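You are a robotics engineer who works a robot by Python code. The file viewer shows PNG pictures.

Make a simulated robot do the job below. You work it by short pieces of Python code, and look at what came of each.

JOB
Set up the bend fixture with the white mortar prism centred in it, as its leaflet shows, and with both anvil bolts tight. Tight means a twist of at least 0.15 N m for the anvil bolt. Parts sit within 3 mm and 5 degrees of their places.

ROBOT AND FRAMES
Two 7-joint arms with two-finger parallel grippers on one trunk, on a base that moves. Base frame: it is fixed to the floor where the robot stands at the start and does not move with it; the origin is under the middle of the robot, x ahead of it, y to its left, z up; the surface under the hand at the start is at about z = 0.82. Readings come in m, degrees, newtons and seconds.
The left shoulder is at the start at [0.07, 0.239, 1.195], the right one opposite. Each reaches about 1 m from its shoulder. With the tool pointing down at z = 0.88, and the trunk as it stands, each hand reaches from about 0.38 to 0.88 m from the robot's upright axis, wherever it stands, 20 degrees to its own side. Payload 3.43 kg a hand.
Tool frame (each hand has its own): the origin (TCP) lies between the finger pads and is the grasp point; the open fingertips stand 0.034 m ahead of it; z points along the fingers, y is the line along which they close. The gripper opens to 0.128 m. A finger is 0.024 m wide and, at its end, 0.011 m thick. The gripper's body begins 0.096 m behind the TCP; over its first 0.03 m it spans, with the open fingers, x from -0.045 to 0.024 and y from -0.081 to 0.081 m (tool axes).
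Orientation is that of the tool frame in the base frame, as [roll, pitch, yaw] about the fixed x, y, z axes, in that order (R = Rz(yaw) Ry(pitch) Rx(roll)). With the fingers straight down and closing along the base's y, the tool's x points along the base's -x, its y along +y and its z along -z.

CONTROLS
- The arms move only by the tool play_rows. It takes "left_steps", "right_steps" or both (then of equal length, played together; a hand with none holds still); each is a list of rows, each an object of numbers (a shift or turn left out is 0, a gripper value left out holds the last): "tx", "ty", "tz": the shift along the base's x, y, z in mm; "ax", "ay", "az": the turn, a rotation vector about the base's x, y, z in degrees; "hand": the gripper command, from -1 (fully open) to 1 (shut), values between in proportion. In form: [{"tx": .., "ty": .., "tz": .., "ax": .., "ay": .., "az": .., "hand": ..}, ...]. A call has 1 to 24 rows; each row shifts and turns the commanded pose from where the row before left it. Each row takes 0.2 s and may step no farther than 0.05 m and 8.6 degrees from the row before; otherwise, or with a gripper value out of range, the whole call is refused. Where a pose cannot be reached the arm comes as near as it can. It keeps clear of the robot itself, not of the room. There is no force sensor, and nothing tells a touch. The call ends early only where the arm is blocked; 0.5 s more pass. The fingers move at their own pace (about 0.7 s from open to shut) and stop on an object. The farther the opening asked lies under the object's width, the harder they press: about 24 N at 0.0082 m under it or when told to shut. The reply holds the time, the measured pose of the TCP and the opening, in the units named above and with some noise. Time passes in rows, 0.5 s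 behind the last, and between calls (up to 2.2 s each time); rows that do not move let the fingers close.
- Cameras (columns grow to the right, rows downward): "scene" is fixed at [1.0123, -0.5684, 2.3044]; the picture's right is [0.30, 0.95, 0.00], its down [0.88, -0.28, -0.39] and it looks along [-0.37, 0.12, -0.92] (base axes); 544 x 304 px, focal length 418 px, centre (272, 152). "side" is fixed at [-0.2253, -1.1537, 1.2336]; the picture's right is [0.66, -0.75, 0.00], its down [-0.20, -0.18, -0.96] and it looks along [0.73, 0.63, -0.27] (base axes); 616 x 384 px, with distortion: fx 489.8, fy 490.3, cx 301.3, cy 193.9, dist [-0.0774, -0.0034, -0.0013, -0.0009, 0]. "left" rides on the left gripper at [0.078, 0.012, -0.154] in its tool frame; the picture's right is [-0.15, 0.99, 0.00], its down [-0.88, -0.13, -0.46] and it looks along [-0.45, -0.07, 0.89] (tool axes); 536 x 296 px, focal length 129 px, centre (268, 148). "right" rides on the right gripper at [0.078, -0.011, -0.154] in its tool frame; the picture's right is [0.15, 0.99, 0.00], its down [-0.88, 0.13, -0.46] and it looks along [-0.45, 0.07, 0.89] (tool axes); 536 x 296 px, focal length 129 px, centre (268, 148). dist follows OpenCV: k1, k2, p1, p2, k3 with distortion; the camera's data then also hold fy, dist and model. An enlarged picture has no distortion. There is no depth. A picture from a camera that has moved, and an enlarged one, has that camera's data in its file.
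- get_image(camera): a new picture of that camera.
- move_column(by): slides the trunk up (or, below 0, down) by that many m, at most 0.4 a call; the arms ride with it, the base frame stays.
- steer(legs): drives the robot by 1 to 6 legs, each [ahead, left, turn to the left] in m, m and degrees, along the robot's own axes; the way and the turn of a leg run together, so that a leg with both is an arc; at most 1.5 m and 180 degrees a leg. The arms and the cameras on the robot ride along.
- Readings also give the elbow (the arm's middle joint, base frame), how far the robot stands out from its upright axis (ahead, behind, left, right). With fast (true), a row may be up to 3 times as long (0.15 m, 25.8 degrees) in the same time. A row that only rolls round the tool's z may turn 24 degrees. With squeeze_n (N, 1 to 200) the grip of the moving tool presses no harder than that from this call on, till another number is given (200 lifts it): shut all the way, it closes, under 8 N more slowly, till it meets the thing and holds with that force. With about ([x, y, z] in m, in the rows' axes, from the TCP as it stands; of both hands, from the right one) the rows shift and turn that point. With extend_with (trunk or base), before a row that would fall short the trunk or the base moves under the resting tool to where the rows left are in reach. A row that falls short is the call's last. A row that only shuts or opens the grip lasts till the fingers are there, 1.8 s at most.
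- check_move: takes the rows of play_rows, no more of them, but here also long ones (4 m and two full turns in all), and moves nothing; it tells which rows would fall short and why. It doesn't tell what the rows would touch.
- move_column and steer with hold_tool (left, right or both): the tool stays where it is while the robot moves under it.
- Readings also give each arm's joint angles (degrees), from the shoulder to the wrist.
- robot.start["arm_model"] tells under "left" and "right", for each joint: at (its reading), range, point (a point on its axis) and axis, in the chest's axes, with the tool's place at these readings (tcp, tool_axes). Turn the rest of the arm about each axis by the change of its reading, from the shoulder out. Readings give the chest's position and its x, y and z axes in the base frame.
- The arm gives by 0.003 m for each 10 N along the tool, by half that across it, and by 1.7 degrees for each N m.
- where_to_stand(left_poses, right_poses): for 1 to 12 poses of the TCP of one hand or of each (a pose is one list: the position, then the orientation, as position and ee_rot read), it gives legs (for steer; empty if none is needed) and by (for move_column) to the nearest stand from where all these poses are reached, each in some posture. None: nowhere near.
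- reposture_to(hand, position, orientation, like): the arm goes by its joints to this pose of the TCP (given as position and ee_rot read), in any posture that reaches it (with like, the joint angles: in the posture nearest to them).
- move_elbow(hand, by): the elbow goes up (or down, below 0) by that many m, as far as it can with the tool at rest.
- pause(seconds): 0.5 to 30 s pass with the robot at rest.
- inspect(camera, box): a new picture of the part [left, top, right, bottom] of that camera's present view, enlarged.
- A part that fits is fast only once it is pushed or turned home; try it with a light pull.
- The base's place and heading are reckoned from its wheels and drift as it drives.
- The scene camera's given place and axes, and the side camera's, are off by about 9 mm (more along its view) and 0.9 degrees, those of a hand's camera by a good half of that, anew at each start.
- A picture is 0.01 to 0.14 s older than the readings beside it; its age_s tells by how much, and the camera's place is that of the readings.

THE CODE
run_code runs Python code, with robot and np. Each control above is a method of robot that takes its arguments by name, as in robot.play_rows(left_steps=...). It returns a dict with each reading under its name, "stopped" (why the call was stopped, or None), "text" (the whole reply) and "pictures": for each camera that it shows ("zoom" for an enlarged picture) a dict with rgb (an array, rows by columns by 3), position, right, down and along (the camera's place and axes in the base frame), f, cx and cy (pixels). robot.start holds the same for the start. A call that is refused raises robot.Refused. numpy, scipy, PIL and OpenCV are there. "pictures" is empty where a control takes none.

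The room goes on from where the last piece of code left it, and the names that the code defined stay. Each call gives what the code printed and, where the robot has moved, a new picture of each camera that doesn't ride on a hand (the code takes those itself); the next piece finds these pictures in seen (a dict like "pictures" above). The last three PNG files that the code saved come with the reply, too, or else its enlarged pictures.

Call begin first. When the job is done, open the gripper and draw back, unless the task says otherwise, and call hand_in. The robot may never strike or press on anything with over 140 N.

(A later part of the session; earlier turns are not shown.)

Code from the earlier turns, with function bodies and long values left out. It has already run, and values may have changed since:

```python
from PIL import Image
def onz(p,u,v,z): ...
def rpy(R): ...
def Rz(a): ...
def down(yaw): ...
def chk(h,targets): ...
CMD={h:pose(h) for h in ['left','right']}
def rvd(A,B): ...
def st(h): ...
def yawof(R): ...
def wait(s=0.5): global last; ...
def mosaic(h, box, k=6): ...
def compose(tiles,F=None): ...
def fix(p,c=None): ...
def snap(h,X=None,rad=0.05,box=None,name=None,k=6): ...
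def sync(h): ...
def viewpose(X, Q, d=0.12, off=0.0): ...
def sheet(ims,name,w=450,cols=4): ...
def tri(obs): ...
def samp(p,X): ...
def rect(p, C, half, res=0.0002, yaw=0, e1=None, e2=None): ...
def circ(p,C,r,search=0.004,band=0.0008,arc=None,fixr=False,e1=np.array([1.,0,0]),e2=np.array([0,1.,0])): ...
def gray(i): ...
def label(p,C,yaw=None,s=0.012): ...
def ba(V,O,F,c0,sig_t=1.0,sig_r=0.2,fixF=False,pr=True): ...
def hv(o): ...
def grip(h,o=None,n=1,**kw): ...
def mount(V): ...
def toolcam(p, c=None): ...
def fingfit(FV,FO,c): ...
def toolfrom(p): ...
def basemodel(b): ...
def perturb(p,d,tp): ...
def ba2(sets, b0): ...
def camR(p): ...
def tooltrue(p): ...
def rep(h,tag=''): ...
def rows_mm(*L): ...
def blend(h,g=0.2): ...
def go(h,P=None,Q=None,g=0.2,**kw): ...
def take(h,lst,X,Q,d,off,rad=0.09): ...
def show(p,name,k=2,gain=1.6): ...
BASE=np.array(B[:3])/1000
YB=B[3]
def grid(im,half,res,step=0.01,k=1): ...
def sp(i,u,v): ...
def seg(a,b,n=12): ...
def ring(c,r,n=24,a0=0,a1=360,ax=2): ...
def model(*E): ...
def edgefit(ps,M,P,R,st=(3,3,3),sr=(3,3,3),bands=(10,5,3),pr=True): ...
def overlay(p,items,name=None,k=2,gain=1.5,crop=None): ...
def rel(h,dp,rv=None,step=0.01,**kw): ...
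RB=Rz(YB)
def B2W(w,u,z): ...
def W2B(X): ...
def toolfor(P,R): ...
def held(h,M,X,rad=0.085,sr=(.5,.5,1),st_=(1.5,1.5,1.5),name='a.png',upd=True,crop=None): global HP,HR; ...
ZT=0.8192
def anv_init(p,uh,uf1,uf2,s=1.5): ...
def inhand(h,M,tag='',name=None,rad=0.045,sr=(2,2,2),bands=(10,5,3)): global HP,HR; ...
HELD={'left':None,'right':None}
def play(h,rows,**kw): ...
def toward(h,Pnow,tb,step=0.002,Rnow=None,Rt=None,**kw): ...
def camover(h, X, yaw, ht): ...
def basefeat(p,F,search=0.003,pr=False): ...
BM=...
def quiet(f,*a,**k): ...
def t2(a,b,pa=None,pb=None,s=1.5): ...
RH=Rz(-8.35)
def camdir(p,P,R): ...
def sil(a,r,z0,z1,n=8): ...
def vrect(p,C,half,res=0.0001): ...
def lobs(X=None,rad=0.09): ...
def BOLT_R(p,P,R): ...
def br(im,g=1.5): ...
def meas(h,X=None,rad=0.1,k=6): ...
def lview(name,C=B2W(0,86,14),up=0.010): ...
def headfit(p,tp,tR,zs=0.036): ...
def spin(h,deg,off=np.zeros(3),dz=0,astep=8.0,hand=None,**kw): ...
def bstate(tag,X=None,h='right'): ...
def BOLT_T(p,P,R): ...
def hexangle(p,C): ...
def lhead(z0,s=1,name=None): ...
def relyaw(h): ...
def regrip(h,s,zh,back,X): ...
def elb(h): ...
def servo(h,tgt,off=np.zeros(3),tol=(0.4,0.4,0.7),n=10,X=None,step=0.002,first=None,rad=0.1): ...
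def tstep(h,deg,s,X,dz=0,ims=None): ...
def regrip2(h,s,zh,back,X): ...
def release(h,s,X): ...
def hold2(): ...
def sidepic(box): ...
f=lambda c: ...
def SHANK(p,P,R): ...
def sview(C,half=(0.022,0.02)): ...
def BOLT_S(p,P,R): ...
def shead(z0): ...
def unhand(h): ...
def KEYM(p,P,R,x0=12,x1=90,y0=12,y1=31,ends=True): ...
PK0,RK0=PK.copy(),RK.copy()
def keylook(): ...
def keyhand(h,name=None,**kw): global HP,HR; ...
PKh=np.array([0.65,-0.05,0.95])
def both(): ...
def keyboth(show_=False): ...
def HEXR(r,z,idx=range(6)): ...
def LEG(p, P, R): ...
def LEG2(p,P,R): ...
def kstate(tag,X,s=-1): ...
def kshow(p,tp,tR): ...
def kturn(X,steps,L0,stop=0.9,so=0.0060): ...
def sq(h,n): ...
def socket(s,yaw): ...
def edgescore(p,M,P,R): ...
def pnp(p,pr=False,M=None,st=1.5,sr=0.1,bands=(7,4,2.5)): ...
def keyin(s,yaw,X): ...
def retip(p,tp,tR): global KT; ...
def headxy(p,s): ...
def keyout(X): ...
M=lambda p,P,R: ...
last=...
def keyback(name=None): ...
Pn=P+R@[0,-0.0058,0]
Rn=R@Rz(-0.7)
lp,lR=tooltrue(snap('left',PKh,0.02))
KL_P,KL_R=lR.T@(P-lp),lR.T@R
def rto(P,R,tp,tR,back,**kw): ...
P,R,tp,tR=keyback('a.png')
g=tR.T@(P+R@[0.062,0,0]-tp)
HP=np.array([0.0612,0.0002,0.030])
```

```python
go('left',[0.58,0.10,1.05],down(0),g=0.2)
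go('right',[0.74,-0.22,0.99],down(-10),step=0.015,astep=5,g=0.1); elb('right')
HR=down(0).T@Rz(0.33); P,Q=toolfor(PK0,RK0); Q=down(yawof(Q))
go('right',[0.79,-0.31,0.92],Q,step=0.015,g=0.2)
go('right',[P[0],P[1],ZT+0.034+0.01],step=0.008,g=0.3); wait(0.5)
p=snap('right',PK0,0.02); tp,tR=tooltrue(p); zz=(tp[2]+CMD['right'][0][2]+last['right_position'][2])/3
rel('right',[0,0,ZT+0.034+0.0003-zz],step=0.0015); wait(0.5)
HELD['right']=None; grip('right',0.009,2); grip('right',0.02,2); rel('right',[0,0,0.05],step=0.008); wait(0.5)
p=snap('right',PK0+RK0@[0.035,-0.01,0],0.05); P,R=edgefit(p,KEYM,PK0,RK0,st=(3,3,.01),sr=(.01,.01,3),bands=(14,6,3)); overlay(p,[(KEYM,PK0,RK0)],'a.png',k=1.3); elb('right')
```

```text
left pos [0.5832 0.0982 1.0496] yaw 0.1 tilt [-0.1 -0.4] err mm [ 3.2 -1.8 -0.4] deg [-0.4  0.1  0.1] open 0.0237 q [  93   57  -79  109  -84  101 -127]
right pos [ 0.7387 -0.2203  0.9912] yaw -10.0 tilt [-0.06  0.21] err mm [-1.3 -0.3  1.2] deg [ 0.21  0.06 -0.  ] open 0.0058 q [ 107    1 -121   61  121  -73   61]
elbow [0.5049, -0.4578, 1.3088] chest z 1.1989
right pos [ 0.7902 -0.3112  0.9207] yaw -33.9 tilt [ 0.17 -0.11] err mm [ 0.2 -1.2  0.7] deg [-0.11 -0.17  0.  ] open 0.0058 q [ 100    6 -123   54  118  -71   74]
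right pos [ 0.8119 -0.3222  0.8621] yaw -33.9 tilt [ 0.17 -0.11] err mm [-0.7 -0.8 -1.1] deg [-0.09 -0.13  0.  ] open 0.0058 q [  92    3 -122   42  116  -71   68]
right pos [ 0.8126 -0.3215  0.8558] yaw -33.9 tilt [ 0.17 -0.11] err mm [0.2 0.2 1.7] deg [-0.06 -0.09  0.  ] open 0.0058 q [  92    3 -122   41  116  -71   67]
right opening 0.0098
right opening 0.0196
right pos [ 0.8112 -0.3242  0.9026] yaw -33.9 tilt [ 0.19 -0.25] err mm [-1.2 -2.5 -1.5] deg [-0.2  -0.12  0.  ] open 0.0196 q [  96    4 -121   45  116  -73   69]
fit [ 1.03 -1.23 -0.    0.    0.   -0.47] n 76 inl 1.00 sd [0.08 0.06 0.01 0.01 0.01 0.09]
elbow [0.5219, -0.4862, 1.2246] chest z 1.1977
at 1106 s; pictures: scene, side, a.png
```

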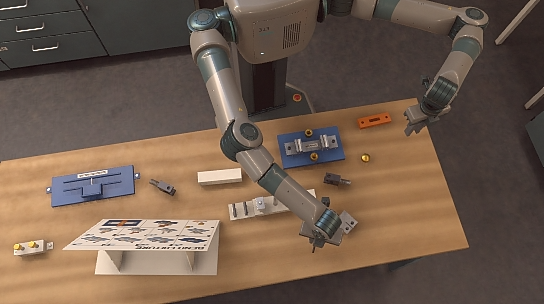

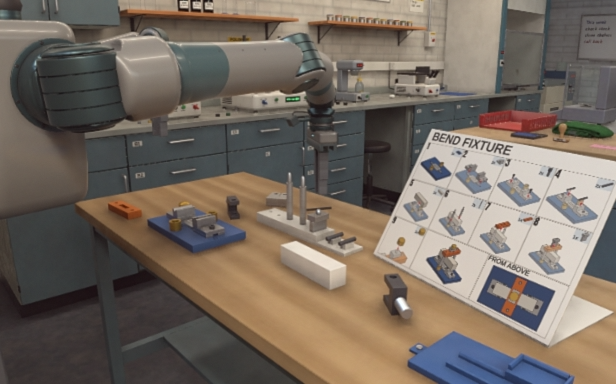

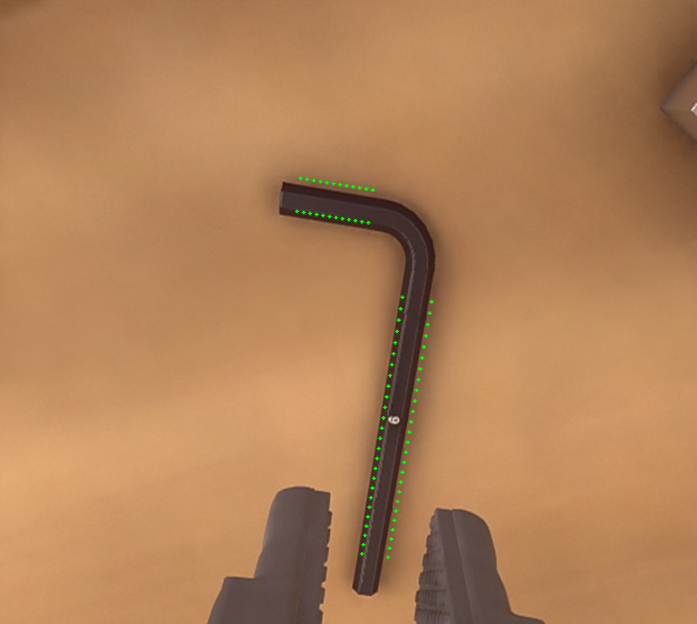

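```python
go('right',[0.78,-0.33,1.04],down(0),hand=hv(0.08),g=0.2)
go('right',[0.615,-0.52,1.04],down(81.6),g=0.2)
go('right',[0.612,-0.535,0.915],step=0.02,g=0.2); wait(0.5); elb('right')
r1=snap('right',[0.612,-0.535,0.845],0.06)
for nm,a,b in[('r1',(355,150),(1049,490)),('r1b',(362,310),(1093,346)),('r2',(216,128),(1166,508)),('r2b',(231,291),(1215,366))]: print(nm,t2(a,b))
RC=np.array([0.612,-0.535,0.8455])
Image.fromarray(grid(br(rect(r1,RC,(0.045,0.045),0.000125,-8.35),1.4),0.045,0.000125)).save('a.png'); show(sidepic([315,222,370,262]),'b.png',1.5)
```

```text
right pos [ 0.7808 -0.3292  1.0401] yaw 0.2 tilt [0.1 0.3] err mm [0.8 0.8 0.1] deg [ 0.3 -0.1  0.2] open 0.0798 q [ 108   10 -116   57  117  -81   41]
right pos [ 0.6148 -0.5197  1.0406] yaw 81.4 tilt [-0.  0.] err mm [-0.2  0.3  0.6] deg [-0.   0.  -0.2] open 0.0798 q [ 114   46 -112  104  105  -82  -28]
right pos [ 0.6123 -0.5373  0.917 ] yaw 81.4 tilt [-0.1   0.01] err mm [ 0.3 -2.3  2. ] deg [ 0.01  0.1  -0.16] open 0.0798 q [ 104   48 -117  105   95  -71  -27]
elbow [0.3954, -0.7816, 1.264] chest z 1.2015
r1 (array([ 0.5924, -0.5159,  0.8461]), [array([-0.5, -0. ]), array([-0.4, -0.1])])
r1b (array([ 0.6409, -0.5226,  0.8463]), [array([0.7, 0. ]), array([0.6, 0.2])])
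r2 (array([ 0.5865, -0.5553,  0.8464]), [array([-1.1, -0.1]), array([-0.9, -0.3])])
r2b (array([ 0.635 , -0.5617,  0.8468]), [array([1., 0.]), array([0.9, 0.2])])
at 1113 s; pictures: scene, side, a.png, b.png
```

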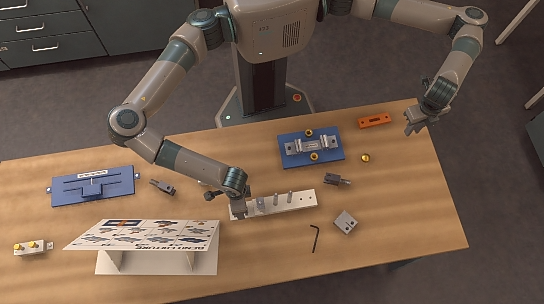

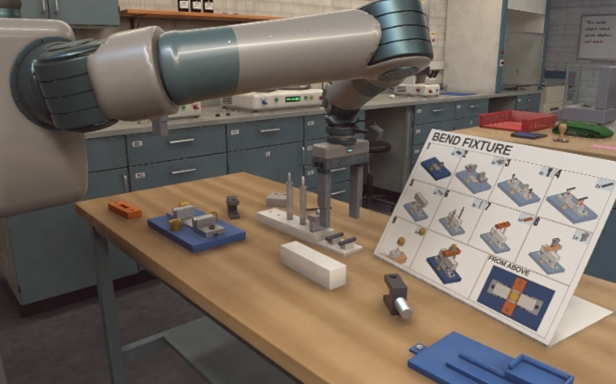

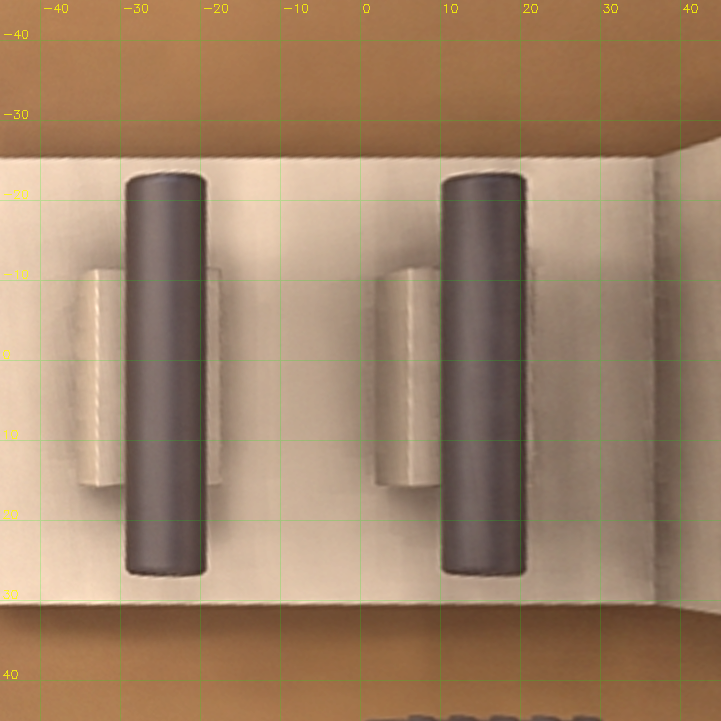

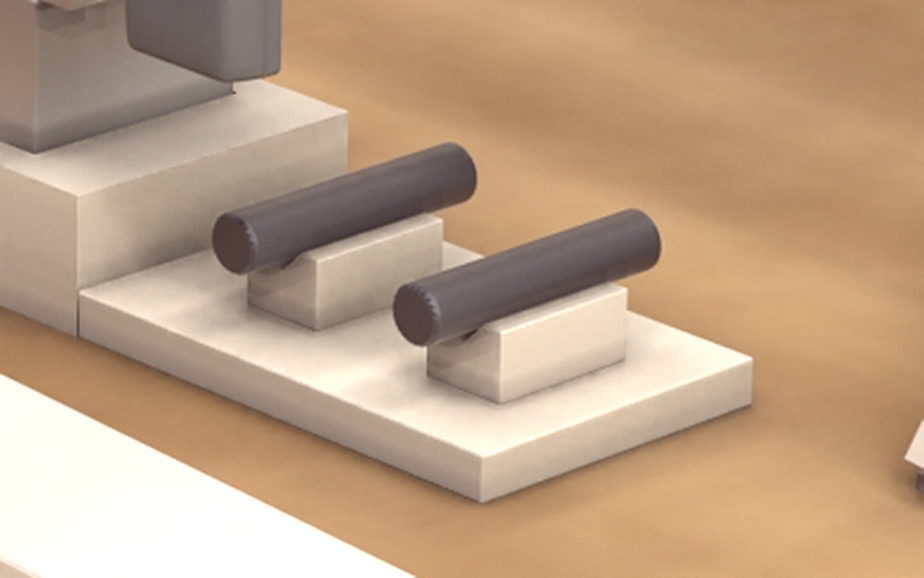

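```python
def ROL(p,P,R,y0=0,ends=True):
    c=R.T@(p['position']-P)*1000-[0,y0,0]; a=np.degrees(np.arctan2(c[2],c[1])); out=[]
    for s in(90,-90):
        y,z=5*np.cos(np.radians(a+s)),5*np.sin(np.radians(a+s)); out.append(seg([-23,y0+y,z],[23,y0+y,z],12))
    if ends:
        for e in(-1,1):
            hid=c[0]*e<25
            out.append(ring([24.7*e,y0,0],4.8,6,a-60+(0 if hid else 180),a+60+(0 if hid else 180),ax=0))
    return model(*out)
ROL2=lambda p,P,R:model(ROL(p,P,R),ROL(p,P,R,40))
sr_=sidepic([305,215,385,265])
PR2=RC+RH@[0.0017,-0.0244,0]-[0,0,0.001]
Pq,Rq=edgefit([r1,sr_],ROL2,PR2,RH,st=(2,2,2),sr=(.1,.1,.5),bands=(8,4,2.5)); print(Pq)
sheet([overlay(r1,[(ROL2,Pq,Rq)],None,k=2,crop=60),overlay(sr_,[(ROL2,Pq,Rq)],None,k=3,crop=60)],'a.png',600,2)
Pq1,_=edgefit(r1,ROL2,Pq,Rq,st=(2,2,2),sr=(.1,.1,.5),bands=(4,2.5)); print(Pq1)
ROLP=[Pq.copy(),Pq+Rq@[0,0.04,0]]
```

```text
fit [ 0.63  0.95 -2.44  0.17 -0.   -0.02] n 142 inl 0.73 sd [0.07 0.05 0.06 0.07 0.09 0.11]
[ 0.6108 -0.5584  0.8421]
fit [-0.31 -0.56  1.94 -0.03  0.01  0.05] n 72 inl 1.00 sd [0.06 0.11 0.32 0.1  0.1  0.11]
[ 0.6105 -0.559   0.844 ]
at 1113 s; pictures: a.png
```

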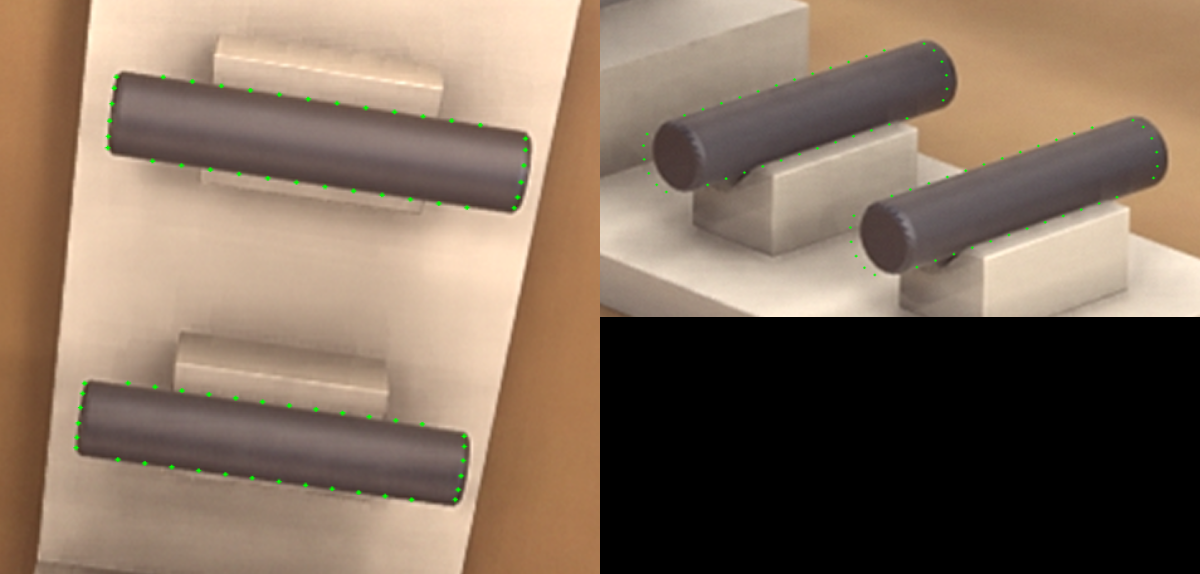

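```python
def pickroller(P0,M):
    global HP,HR
    go('right',P0+[0,0,0.048],down(81.65),hand=hv(0.062),step=0.01,g=0.2,verbose=False); wait(0.5)
    for k in range(4):
        p=snap('right',P0+[0,0.015,0],0.05); P,R=edgefit(p,M,P0,RH,st=(2,2,1.5),sr=(.1,.1,.5),bands=(8,4,2.5),pr=False); tp,tR=tooltrue(p)
        g=tR.T@(P-tp); print('roller in tool',g*1000,yawof(tR)-rpy(R)[2])
        if abs(g[2]-0.0327)<0.0006 and abs(g[1])<0.0008 and abs(g[0])<0.002: break
        e=P+[0,0,0.0327]-tp; rel('right',e if k==0 else e*0.7,step=0.003 if k==0 else 0.0004,verbose=False); wait(0.5)
    play('right',[dict(hand=hv(0.054))]*2); sq('right',8); wait(0.5); sq('right',200); HELD['right']=last['right_opening']
    HP=np.array([g[0],0,g[2]]); HR=tR.T@R
    rel('right',[0,0,0.012],step=0.003,verbose=False); wait(0.5)
    q=toolcam(snap('right',CMD['right'][0]-[0,0,0.033],0.035)); M1=lambda p,P,R:ROL(p,P,R,ends=False)
    HP,HR=edgefit(q,M1,HP,HR,st=(1,.1,.2),sr=(.3,.3,.5),bands=(6,3)); print(HP*1000); overlay(q,[(M1,HP,HR)],'a.png',k=1.5)
pickroller(Pq1,ROL2)
```

```text
roller in tool [-1.7096 -2.7126 47.1728] 89.88152857595311
roller in tool [ 1.9477  1.0719 33.0657] 89.89760525408495
roller in tool [ 0.4292  0.5407 32.1843] 89.90226195102416
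squeeze 8 opening 0.0494
squeeze 200 opening 0.049
fit [-0.1  -0.    0.05  0.03  0.   -0.19] n 24 inl 1.00 sd [0.1  0.1  0.2  0.29 0.3  0.23]
[ 0.3317 -0.     32.2378]
at 1124 s; pictures: scene, side, a.png
```

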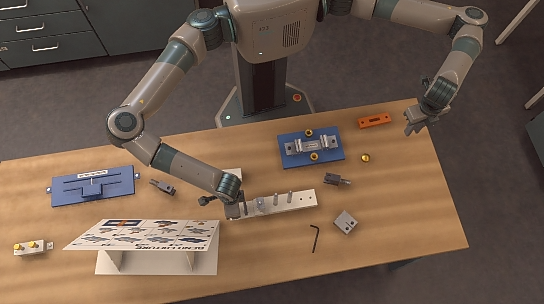

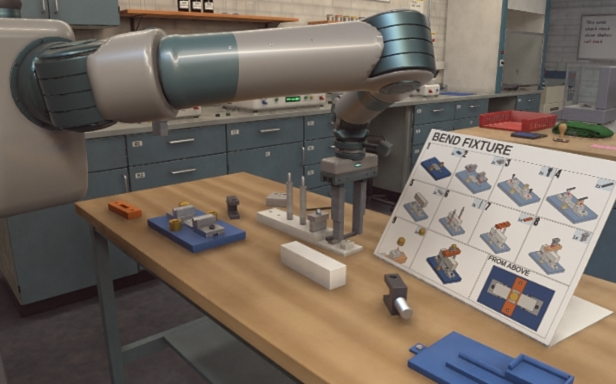

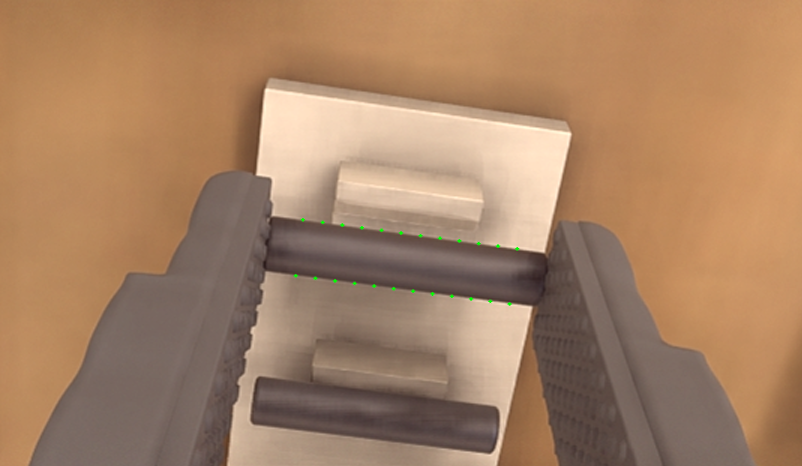

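```python
def placeroller(u):
    X=B2W(0,u*0.3,10); Q=down(YB+90)
    rel('right',[0,0,0.035],step=0.008,verbose=False)
    go('right',[0.53,-0.50,0.93],step=0.015,g=0.1,verbose=False); go('right',[0.49,-0.33,0.935],Q,step=0.018,g=0.1,verbose=False)
    go('right',B2W(0,u,58)-Q@HP,Q,step=0.015,g=0.1,verbose=False); go('right',B2W(0,u,41)-Q@HP,step=0.005,g=0.1); wait(0.5)
    p,tp,tR=meas('right',X); M1=lambda p,P,R:ROL(p,P,R,ends=False)
    P,R=edgefit(p,M1,tp+tR@HP,tR@HR,st=(.1,1,.2),sr=(.3,.3,.5),bands=(5,3)); print(W2B(P),rvd(R,RB))
    p,tp,tR=servo('right',(-0.25,u,37.2),HP,X=X,tol=(.5,.5,.5),n=8,step=0.001,first=(p,tp,tR))
    HELD['right']=None; grip('right',0.053,2); grip('right',0.062,1); rel('right',[0,0,0.02],step=0.005,verbose=False); wait(0.5)
    p,tp,tR=meas('right',X); P,R=edgefit(p,ROL,B2W(-0.25,u,36.07),RB,st=(1,1,.1),sr=(.3,.3,.5),bands=(5,3)); print('roller',W2B(P),rvd(R,RB))
    overlay(p,[(ROL,P,R)],'a.png',k=2,crop=150); show(sidepic([160,190,235,237]),'b.png',1.5)
placeroller(49.7)
```

```text
right pos [ 0.468  -0.1597  0.9154] yaw 81.5 tilt [ 0.08 -0.11] err mm [ 1.1 -0.1  0.5] deg [-0.1  -0.09 -0.11] open 0.049 q [  99    4 -106  111   93  -72   24]
fit [-0.   -0.06 -0.03 -0.   -0.01  0.06] n 24 inl 0.96 sd [0.1  0.1  0.2  0.3  0.29 0.22]
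[-0.3802 49.6507 40.8364] [-0.1308 -0.113   0.3857]
  at [-0.39 49.71 40.87] tilt [-0.01 -0.  ] yaw 90.04 try 0
  at [-0.32 49.74 37.01] tilt [-0.01 -0.  ] yaw 90.05 try 1
right opening 0.0531
right opening 0.0619
fit [-0.02 -0.18  0.02  0.    0.   -0.02] n 36 inl 0.67 sd [0.08 0.08 0.1  0.3  0.29 0.27]
roller [-0.2404 49.5212 36.0933] [ 0.0007  0.0034 -0.0167]
at 1139 s; pictures: scene, side, a.png, b.png
```

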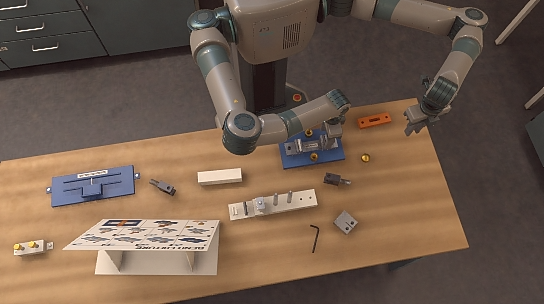

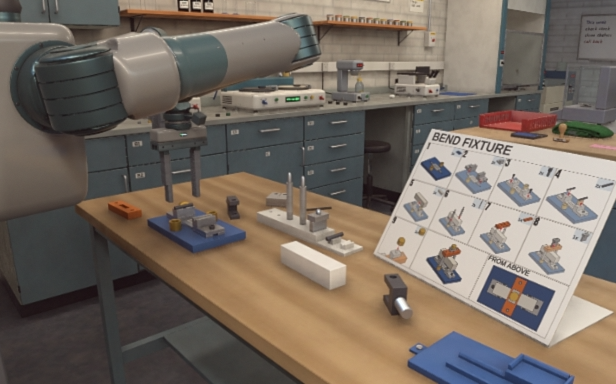

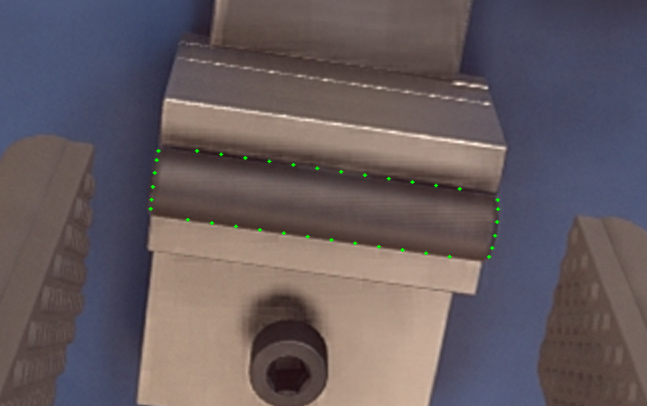

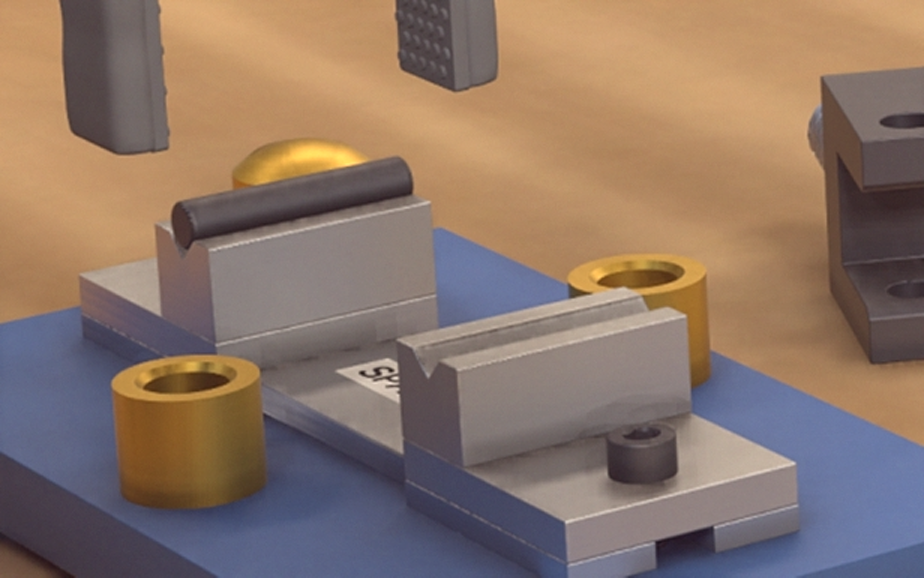

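```python
rel('right',[0,0,0.02],step=0.01,verbose=False)
go('right',[0.49,-0.33,0.95],g=0.2,verbose=False); go('right',[0.54,-0.52,0.95],g=0.2,verbose=False)
PR1=Pq1+RH@[0,0.04,0]
go('right',PR1+[0,0,0.085],down(81.65),step=0.015,g=0.2); elb('right')
pickroller(PR1,ROL)
```

```text
right pos [ 0.6145 -0.5209  0.9286] yaw 81.6 tilt [-0.21 -0.07] err mm [-1.8 -1.5 -0.4] deg [-0.07  0.21 -0.05] open 0.0619 q [ 102   47 -112  105   95  -76  -26]
elbow [0.4032, -0.7723, 1.247] chest z 1.1916
roller in tool [ 1.0962 -3.8155 46.9719] 90.03936847323921
roller in tool [-0.1382  1.0274 33.2312] 90.00093731722247
roller in tool [-0.0398  0.8266 32.3495] 89.98093811263519
roller in tool [ 0.7353 -0.1958 32.483 ] 89.98113564091719
squeeze 8 opening 0.0494
squeeze 200 opening 0.0491
fit [-0.07 -0.    0.06 -0.03 -0.    0.18] n 24 inl 1.00 sd [0.1  0.1  0.2  0.29 0.3  0.24]
[ 0.6648 -0.     32.5421]
at 1157 s; pictures: scene, side, a.png
```

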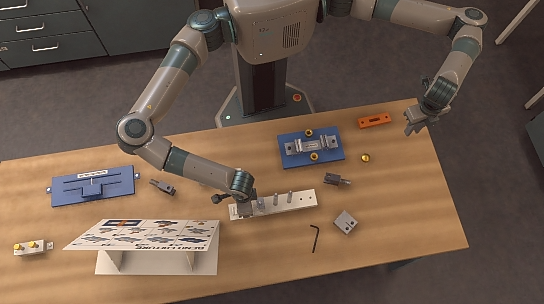

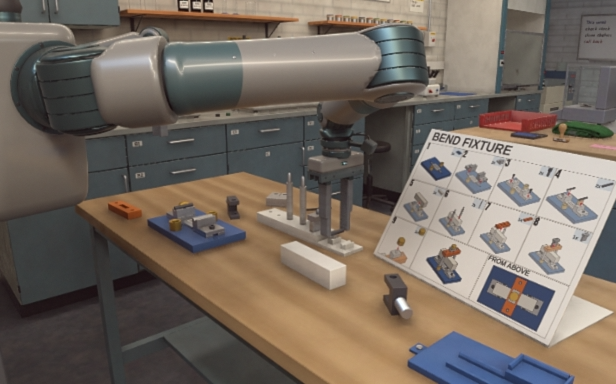

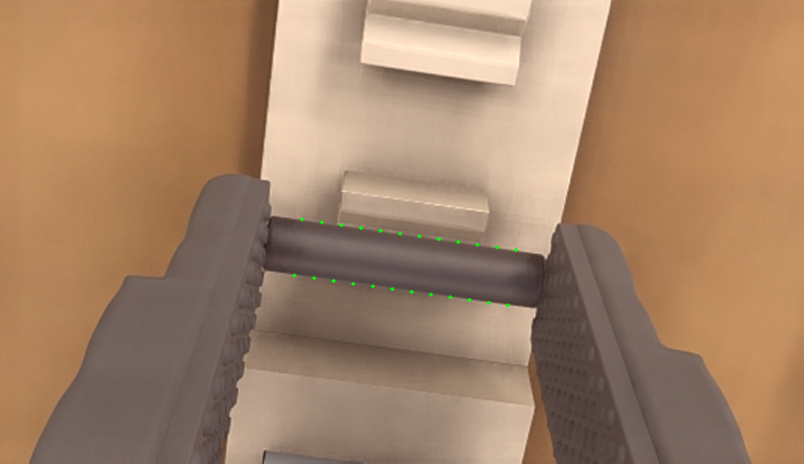

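```python
placeroller(-49.8)
rel('right',[0,0,0.03],step=0.01,verbose=False)
go('right',[0.48,-0.45,0.97],g=0.2,hand=hv(0.08),verbose=False); go('right',[0.478,-0.565,0.95],down(81.6),g=0.2); wait(0.5); elb('right')
q1=snap('right',[0.476,-0.573,0.84],0.085); show(q1,'c.png',1.2,1.1)
```

```text
right pos [ 0.4543 -0.2587  0.9143] yaw 81.7 tilt [0.13 0.18] err mm [ 1.8 -1.  -0.9] deg [ 0.16 -0.13  0.08] open 0.0491 q [  99   17 -108  124   88  -72   24]
fit [-0.   -0.09 -0.03  0.    0.   -0.02] n 24 inl 0.92 sd [0.1  0.1  0.2  0.3  0.29 0.22]
[ -0.3327 -50.6171  40.3333] [ 0.129  -0.0435 -0.0918]
  at [ -0.35 -50.53  40.37] tilt [-0.04  0.17] yaw 90.09 try 0
  at [ -0.99 -50.22  37.32] tilt [ 0.14 -0.04] yaw 89.95 try 1
  at [ -0.48 -48.81  37.76] tilt [0.08 0.  ] yaw 90.00 try 2
  at [ -0.4  -49.74  37.85] tilt [ 0.17 -0.02] yaw 89.93 try 3
  at [ -0.47 -48.78  37.65] tilt [0.21 0.06] yaw 90.03 try 4
  at [ -0.26 -50.59  37.15] tilt [0.1  0.23] yaw 90.14 try 5
  at [ -1.08 -50.46  37.15] tilt [ 0.18 -0.05] yaw 89.90 try 6
  at [ -0.87 -50.2   37.17] tilt [-0.09 -0.34] yaw 89.93 try 7
right opening 0.0531
right opening 0.0621
fit [-0.18  0.41  0.03  0.01  0.06 -0.11] n 36 inl 0.83 sd [0.07 0.06 0.1  0.3  0.29 0.23]
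roller [ -0.4916 -49.4173  36.0956] [ 0.0091  0.0607 -0.1125]
right pos [ 0.4769 -0.5661  0.9504] yaw 81.5 tilt [-0.07  0.21] err mm [-1.1 -1.1  0.4] deg [ 0.21  0.07 -0.1 ] open 0.0801 q [ 106   64 -112  130   91  -80  -17]
elbow [0.3017, -0.853, 1.2449] chest z 1.1989
at 1186 s; pictures: scene, side, a.png, b.png, c.png
```

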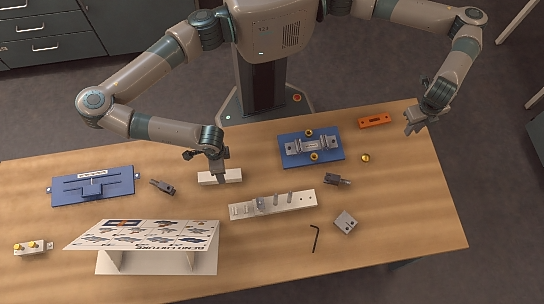

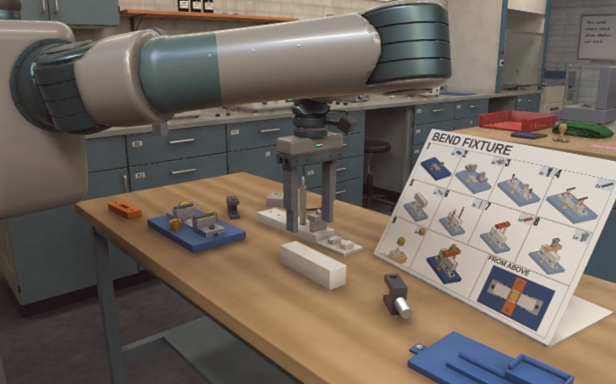

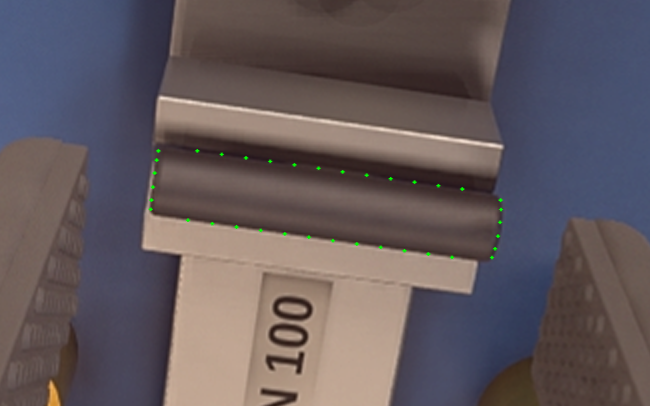

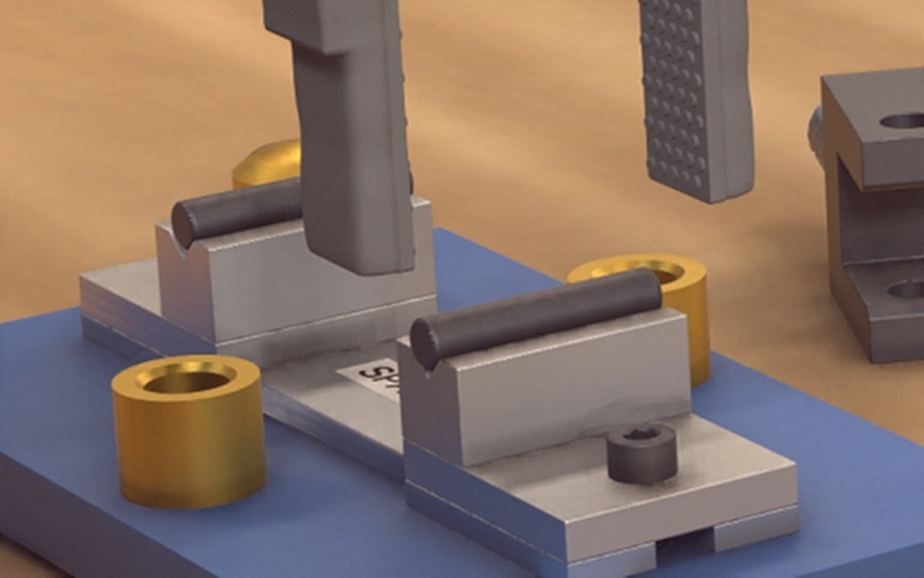

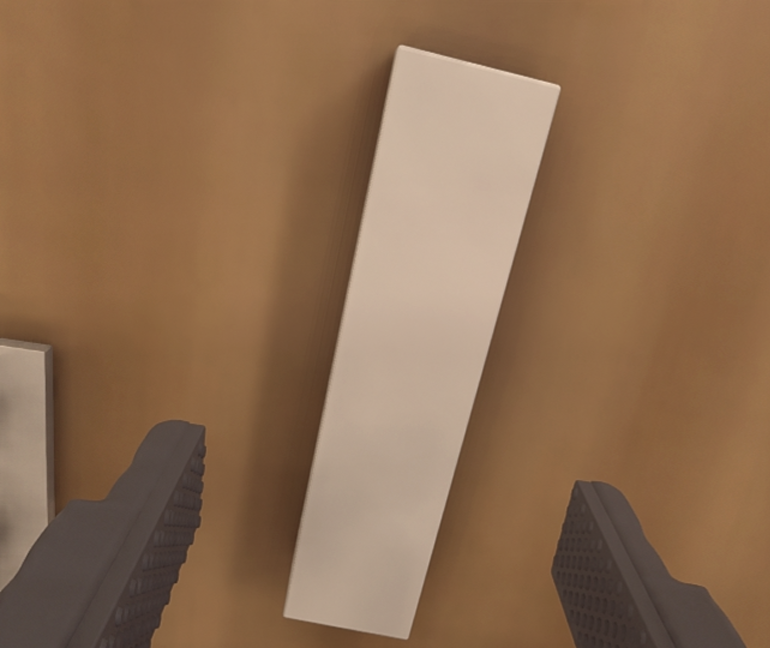

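```python
cs=np.array([onz(q1,u/1.2,v/1.2,ZT+.04) for u,v in[(400,45),(561,87),(408,639),(284,616)]]); print(cs,[np.linalg.norm(cs[i]-cs[(i+1)%4]) for i in range(4)])
d=(cs[2]+cs[3]-cs[0]-cs[1]); RP=Rz(np.degrees(np.arctan2(-d[0],d[1]))); PP=cs.mean(0)-[0,0,.04]
PRI=model(seg([-19.9,-80,40],[-19.9,80,40],24),seg([19.9,-80,40],[19.9,80,40],24),seg([-20,-79.9,40],[20,-79.9,40],12),seg([-20,79.9,40],[20,79.9,40],12))
PP,RP=edgefit(q1,PRI,PP,RP,st=(2,2,2),sr=(.1,.1,1),bands=(5,3)); print(PP,rpy(RP))
go('right',PP+[0,0,0.09],down(rpy(RP)[2]+90),hand=hv(0.062),step=0.01,g=0.2); wait(0.5)
p=snap('right',PP+[0,0,.03],0.085); PP,RP=edgefit(p,PRI,PP,RP,st=(2,2,2),sr=(.1,.1,1),bands=(8,4,3)); tp,tR=tooltrue(p); print(tR.T@(PP-tp)*1000,yawof(tR)-rpy(RP)[2])
rel('right',PP+[0,0,0.042]-tp,step=0.008); wait(0.5)
play('right',[dict(hand=hv(0.045))]*2); grip('right',None,3); HELD['right']=last['right_opening']
HR=tR.T@RP; HP=np.array([0,0,0.042])
rel('right',[0,0,0.008],step=0.002,verbose=False); wait(0.5)
inhand('right',PRI,'lifted',name=None,rad=0.085,sr=(1,1,1)); q=toolcam(snap('right',CMD['right'][0],0.085)); overlay(q,[(PRI,HP,HR)],'a.png',k=1,gain=1.1)
```

```text
[[ 0.4727 -0.6559  0.8592]
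 [ 0.4342 -0.6474  0.8592]
 [ 0.468  -0.4911  0.8592]
 [ 0.5067 -0.4995  0.8592]] [np.float64(0.03948250132590159), np.float64(0.15987929686671878), np.float64(0.03964249712322642), np.float64(0.16010925244196672)]
fit [ 0.51 -0.57  1.37 -0.07  0.04 -0.03] n 72 inl 1.00 sd [0.07 0.08 0.18 0.09 0.1  0.05]
[ 0.4709 -0.5741  0.8206] [ -0.0779   0.0207 -12.2709]
right pos [ 0.4717 -0.574   0.9104] yaw 78.2 tilt [0.12 0.08] err mm [ 0.8  0.1 -0.2] deg [ 0.08 -0.12  0.47] open 0.0621 q [ 101   65 -113  130   85  -77  -13]
fit [ 0.05 -0.97 -0.46  0.08 -0.04 -0.11] n 72 inl 0.99 sd [0.07 0.08 0.16 0.09 0.1  0.04]
[ 1.8237  0.2234 89.3548] 90.47860516302774
right pos [ 0.4705 -0.576   0.8625] yaw 78.2 tilt [-0.  0.] err mm [-0.1 -0.2 -0.7] deg [-0.02  0.02  0.38] open 0.0621 q [  94   64 -114  128   78  -73  -12]
right opening 0.0395
lifted t 1193.7 in tool [-0.03 -0.19 42.43] tilt [-0.35 -0.  ] open 0.0395
at 1194 s; pictures: scene, side, a.png
```

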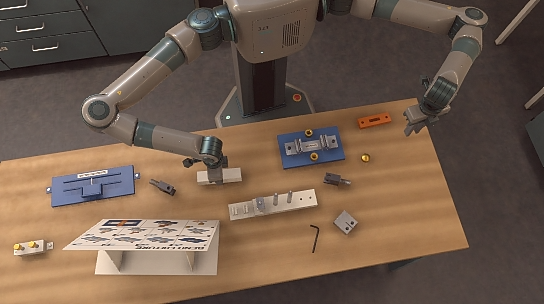

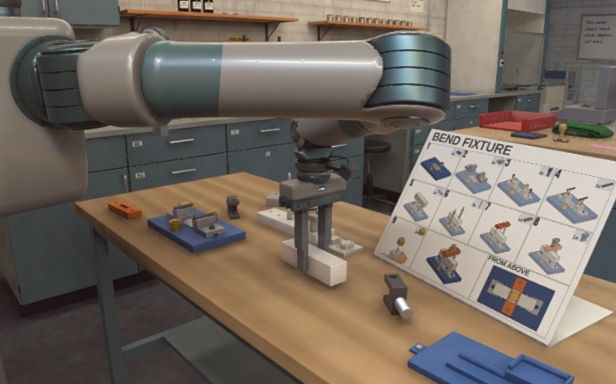

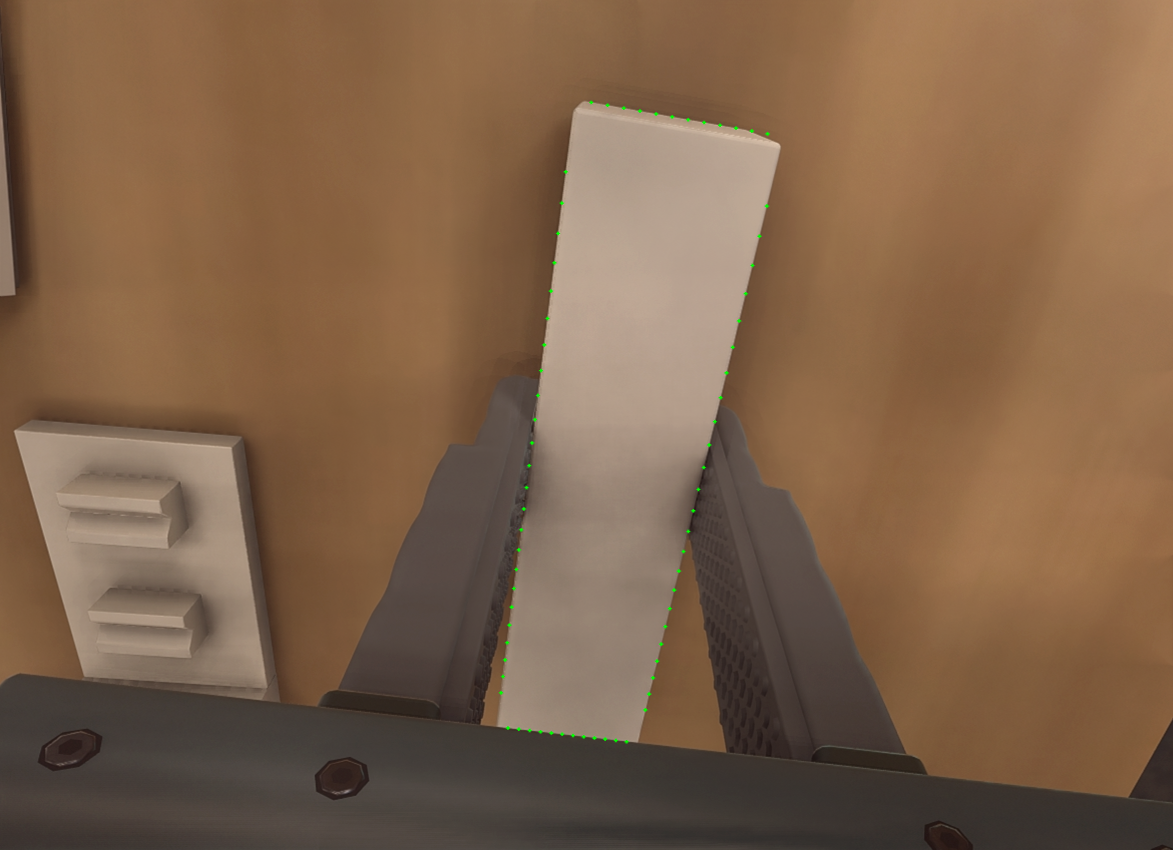

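```python
PRI2=model(seg([-19.9,-80,40],[-19.9,70,40],24),seg([19.9,-80,40],[19.9,70,40],24),seg([-20,-79.9,40],[20,-79.9,40],16),seg([-17,-80,0],[17,-80,0],10))
HP=np.array([-0.0018,-0.0002,0.0424])
HP,HR=edgefit(q,PRI2,HP,HR,st=(.7,.5,.7),sr=(.3,.3,.5),bands=(3,2.5)); print(HP*1000,rvd(HR,down(90).T)); overlay(q,[(PRI2,HP,HR)],'a.png',k=1,gain=1.1,crop=60)
rel('right',[0,0.06,0.0],step=0.012,verbose=False); wait(.5); inhand('right',PRI2,'low',rad=0.085,sr=(.3,.3,.5),bands=(3,2.5))
Pt,Qt=toolfor(B2W(0,0,41.07+14),RB)
go('right',[CMD['right'][0][0],CMD['right'][0][1]+0.02,Pt[2]],Qt,step=0.008,g=0.1); wait(.5); inhand('right',PRI2,'up',rad=0.085,sr=(.3,.3,.5),bands=(3,2.5))
go('right',Pt,Qt,step=0.012,g=0.1); wait(.5)
p,P3,R3=held('right',PRI2,B2W(0,-10,20),0.11,sr=(.3,.3,.5),st_=(.5,.5,.5),name=None); overlay(p,[(PRI2,P3,R3),(BM,BASE,RB)],'b.png',k=0.8,gain=1.2); show(sidepic([145,180,255,249]),'c.png',1.5,1.2)
```

```text
fit [ 0.18 -0.02 -0.16 -0.01 -0.46  0.05] n 74 inl 0.95 sd [0.05 0.19 0.2  0.28 0.07 0.04]
[-1.6165 -0.2213 42.2404] [-0.0111 -0.1105  0.4158]
low t 1195.7 in tool [-1.65 -0.23 42.19] tilt [ 0.16 -0.01] open 0.0395
right pos [ 0.4713 -0.4962  0.939 ] yaw 82.1 tilt [ 0.06 -0.31] err mm [ 0.7 -0.4  0.1] deg [-0.15 -0.07  0.05] open 0.0395 q [ 101   54 -108  133   89  -80   -5]
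up t 1198.6 in tool [-1.65 -0.12 42.61] tilt [ 0.14 -0.  ] open 0.0395
right pos [ 0.4564 -0.2092  0.938 ] yaw 82.1 tilt [ 0.06 -0.31] err mm [-2.8  1.4 -0.9] deg [-0.15 -0.07  0.05] open 0.0395 q [  98   11 -101  119   92  -78   24]
pnp [-0.18  0.53  0.91] [0.07 0.04 0.01] 1944
fit [ 0.05 -0.03  0.32 -0.04  0.05 -0.01] n 73 inl 0.95 sd [0.19 0.06 0.2  0.08 0.27 0.04]
part in base [-3.11  1.98 53.73] rot [-0.13  0.15  0.2 ] in tool [-1.6 -0.2 42.3] true-cmd [-2.4  2.3 -1.1]
at 1205 s; pictures: scene, side, a.png, b.png, c.png
```

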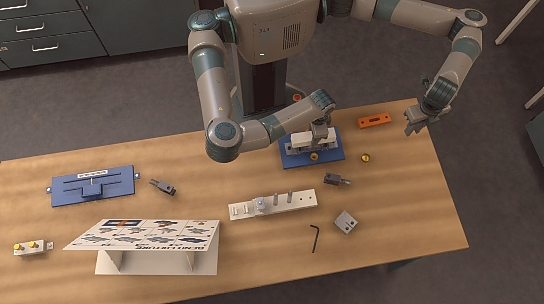

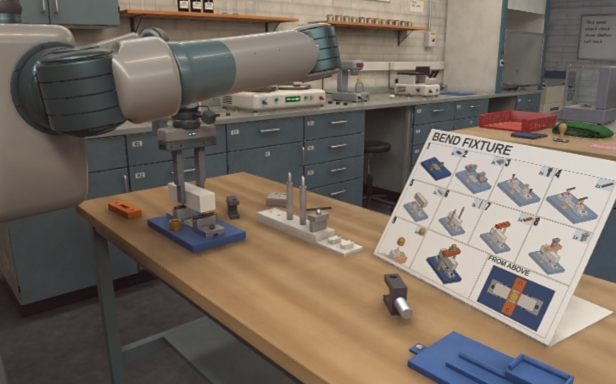

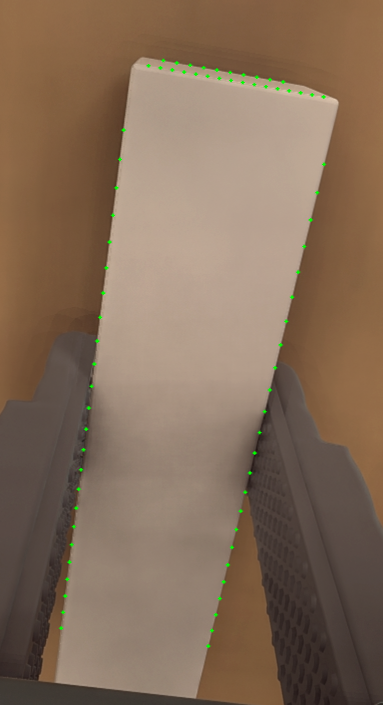

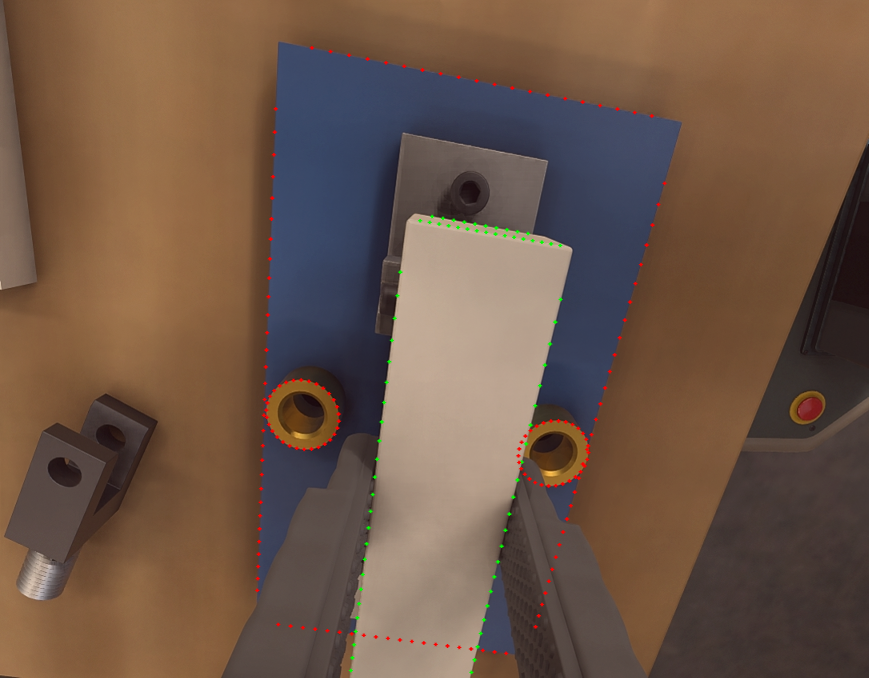

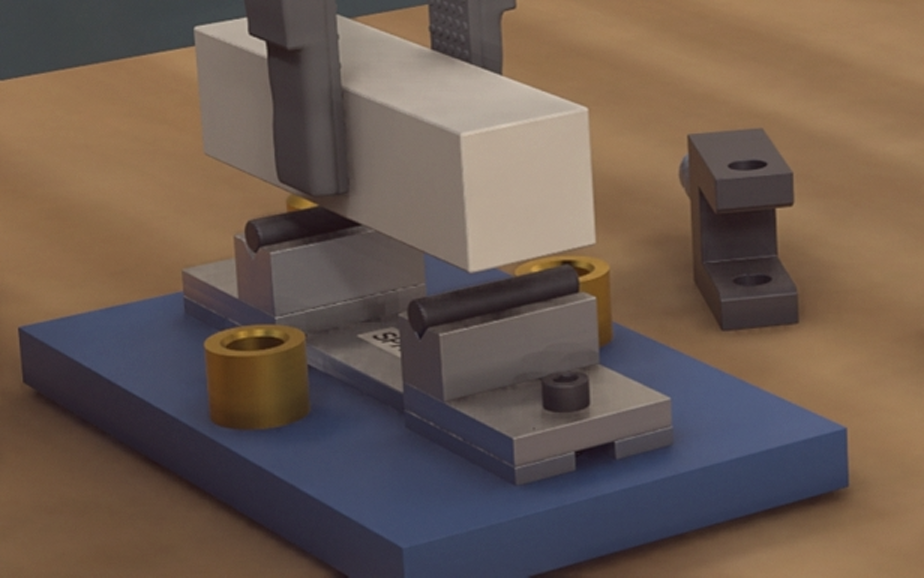

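```python
HP=HP+np.array([-0.0003,0,0])
rel('right',B2W(0,0,44)-P3,[0.1,-0.1,-0.2],step=0.003,verbose=False); wait(.5)
p,tp,tR=servo('right',(0,0,42.6),HP,X=B2W(0,-10,20),tol=(.35,.35,.6),n=10,step=0.001,rad=0.11)
rel('right',[0,0,(40.7-W2B(tp+tR@HP)[2])/1000],step=0.0005,verbose=False); wait(.5)
p,P3,R3=held('right',PRI2,B2W(0,-10,20),0.11,sr=(.3,.3,.5),st_=(.5,.5,.5),name=None,upd=False)
show(sidepic([145,180,255,249]),'c.png',1.5,1.2)
```

```text
at [ 1.15 -2.52 44.74] tilt [-0.04 -0.28] yaw 90.54 try 0
  at [ 1.07  0.85 42.22] tilt [-0.09 -0.29] yaw 90.55 try 1
  at [-0.25  0.53 42.08] tilt [-0.08 -0.31] yaw 90.53 try 2
  at [-0.68  1.01 43.21] tilt [-0.08 -0.3 ] yaw 90.55 try 3
  at [ 0.13  1.13 42.63] tilt [-0.04 -0.3 ] yaw 90.54 try 4
  at [ 0.54 -0.57 43.47] tilt [-0.04 -0.28] yaw 90.55 try 5
  at [ 0.07 -1.13 42.17] tilt [-0.02 -0.29] yaw 90.53 try 6
  at [-0.91  0.29 41.61] tilt [-0.08 -0.28] yaw 90.55 try 7
  at [ 0.41  0.34 42.31] tilt [-0.07 -0.24] yaw 90.56 try 8
pnp [ 0.87 -0.33 -0.19] [ 0.02 -0.   -0.05] 1937
fit [-0.04 -0.29  0.06  0.02  0.    0.02] n 74 inl 0.93 sd [0.19 0.06 0.2  0.08 0.27 0.04]
part in base [ 0.01 -0.43 41.16] rot [-0.16  0.11  0.21] in tool [-1.6 -0.2 42.2] true-cmd [-2.   0.6 -0.8]
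at 1219 s; pictures: scene, side, c.png
```

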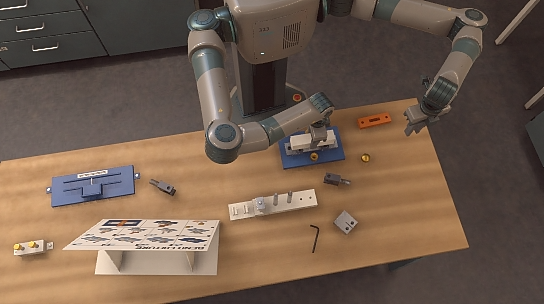

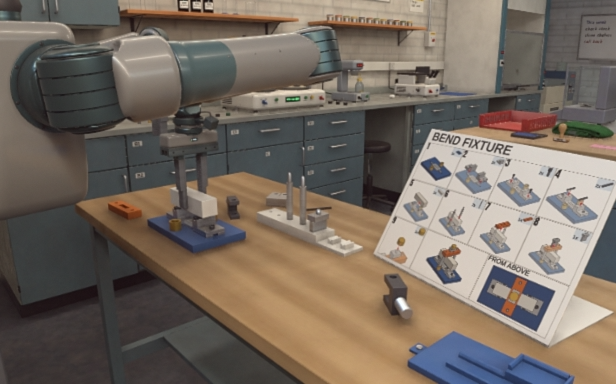

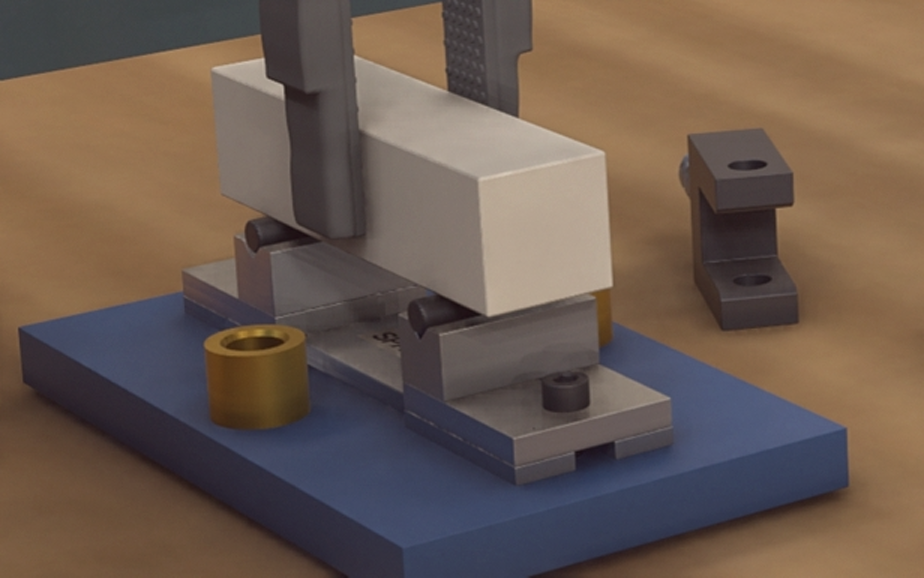

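```python
st('right'); st('left'); print(HELD)
```

```text
right pos [ 0.4614 -0.2106  0.9261] yaw 82.1 tilt [ 0.04 -0.41] err mm [0.2 0.9 0.3] deg [-0.34  0.05  0.25] open 0.0395 q [  97   12 -103  118   90  -77   24]
left pos [0.5821 0.098  1.0494] yaw 0.1 tilt [-0.2 -0.3] err mm [ 1.5 -1.6 -0.5] deg [-0.22  0.18  0.08] open 0.0237 q [  92   57  -78  109  -84  102 -127]
{'left': None, 'right': 0.0395}
at 1219 s; pictures: none, as the robot has not moved
```

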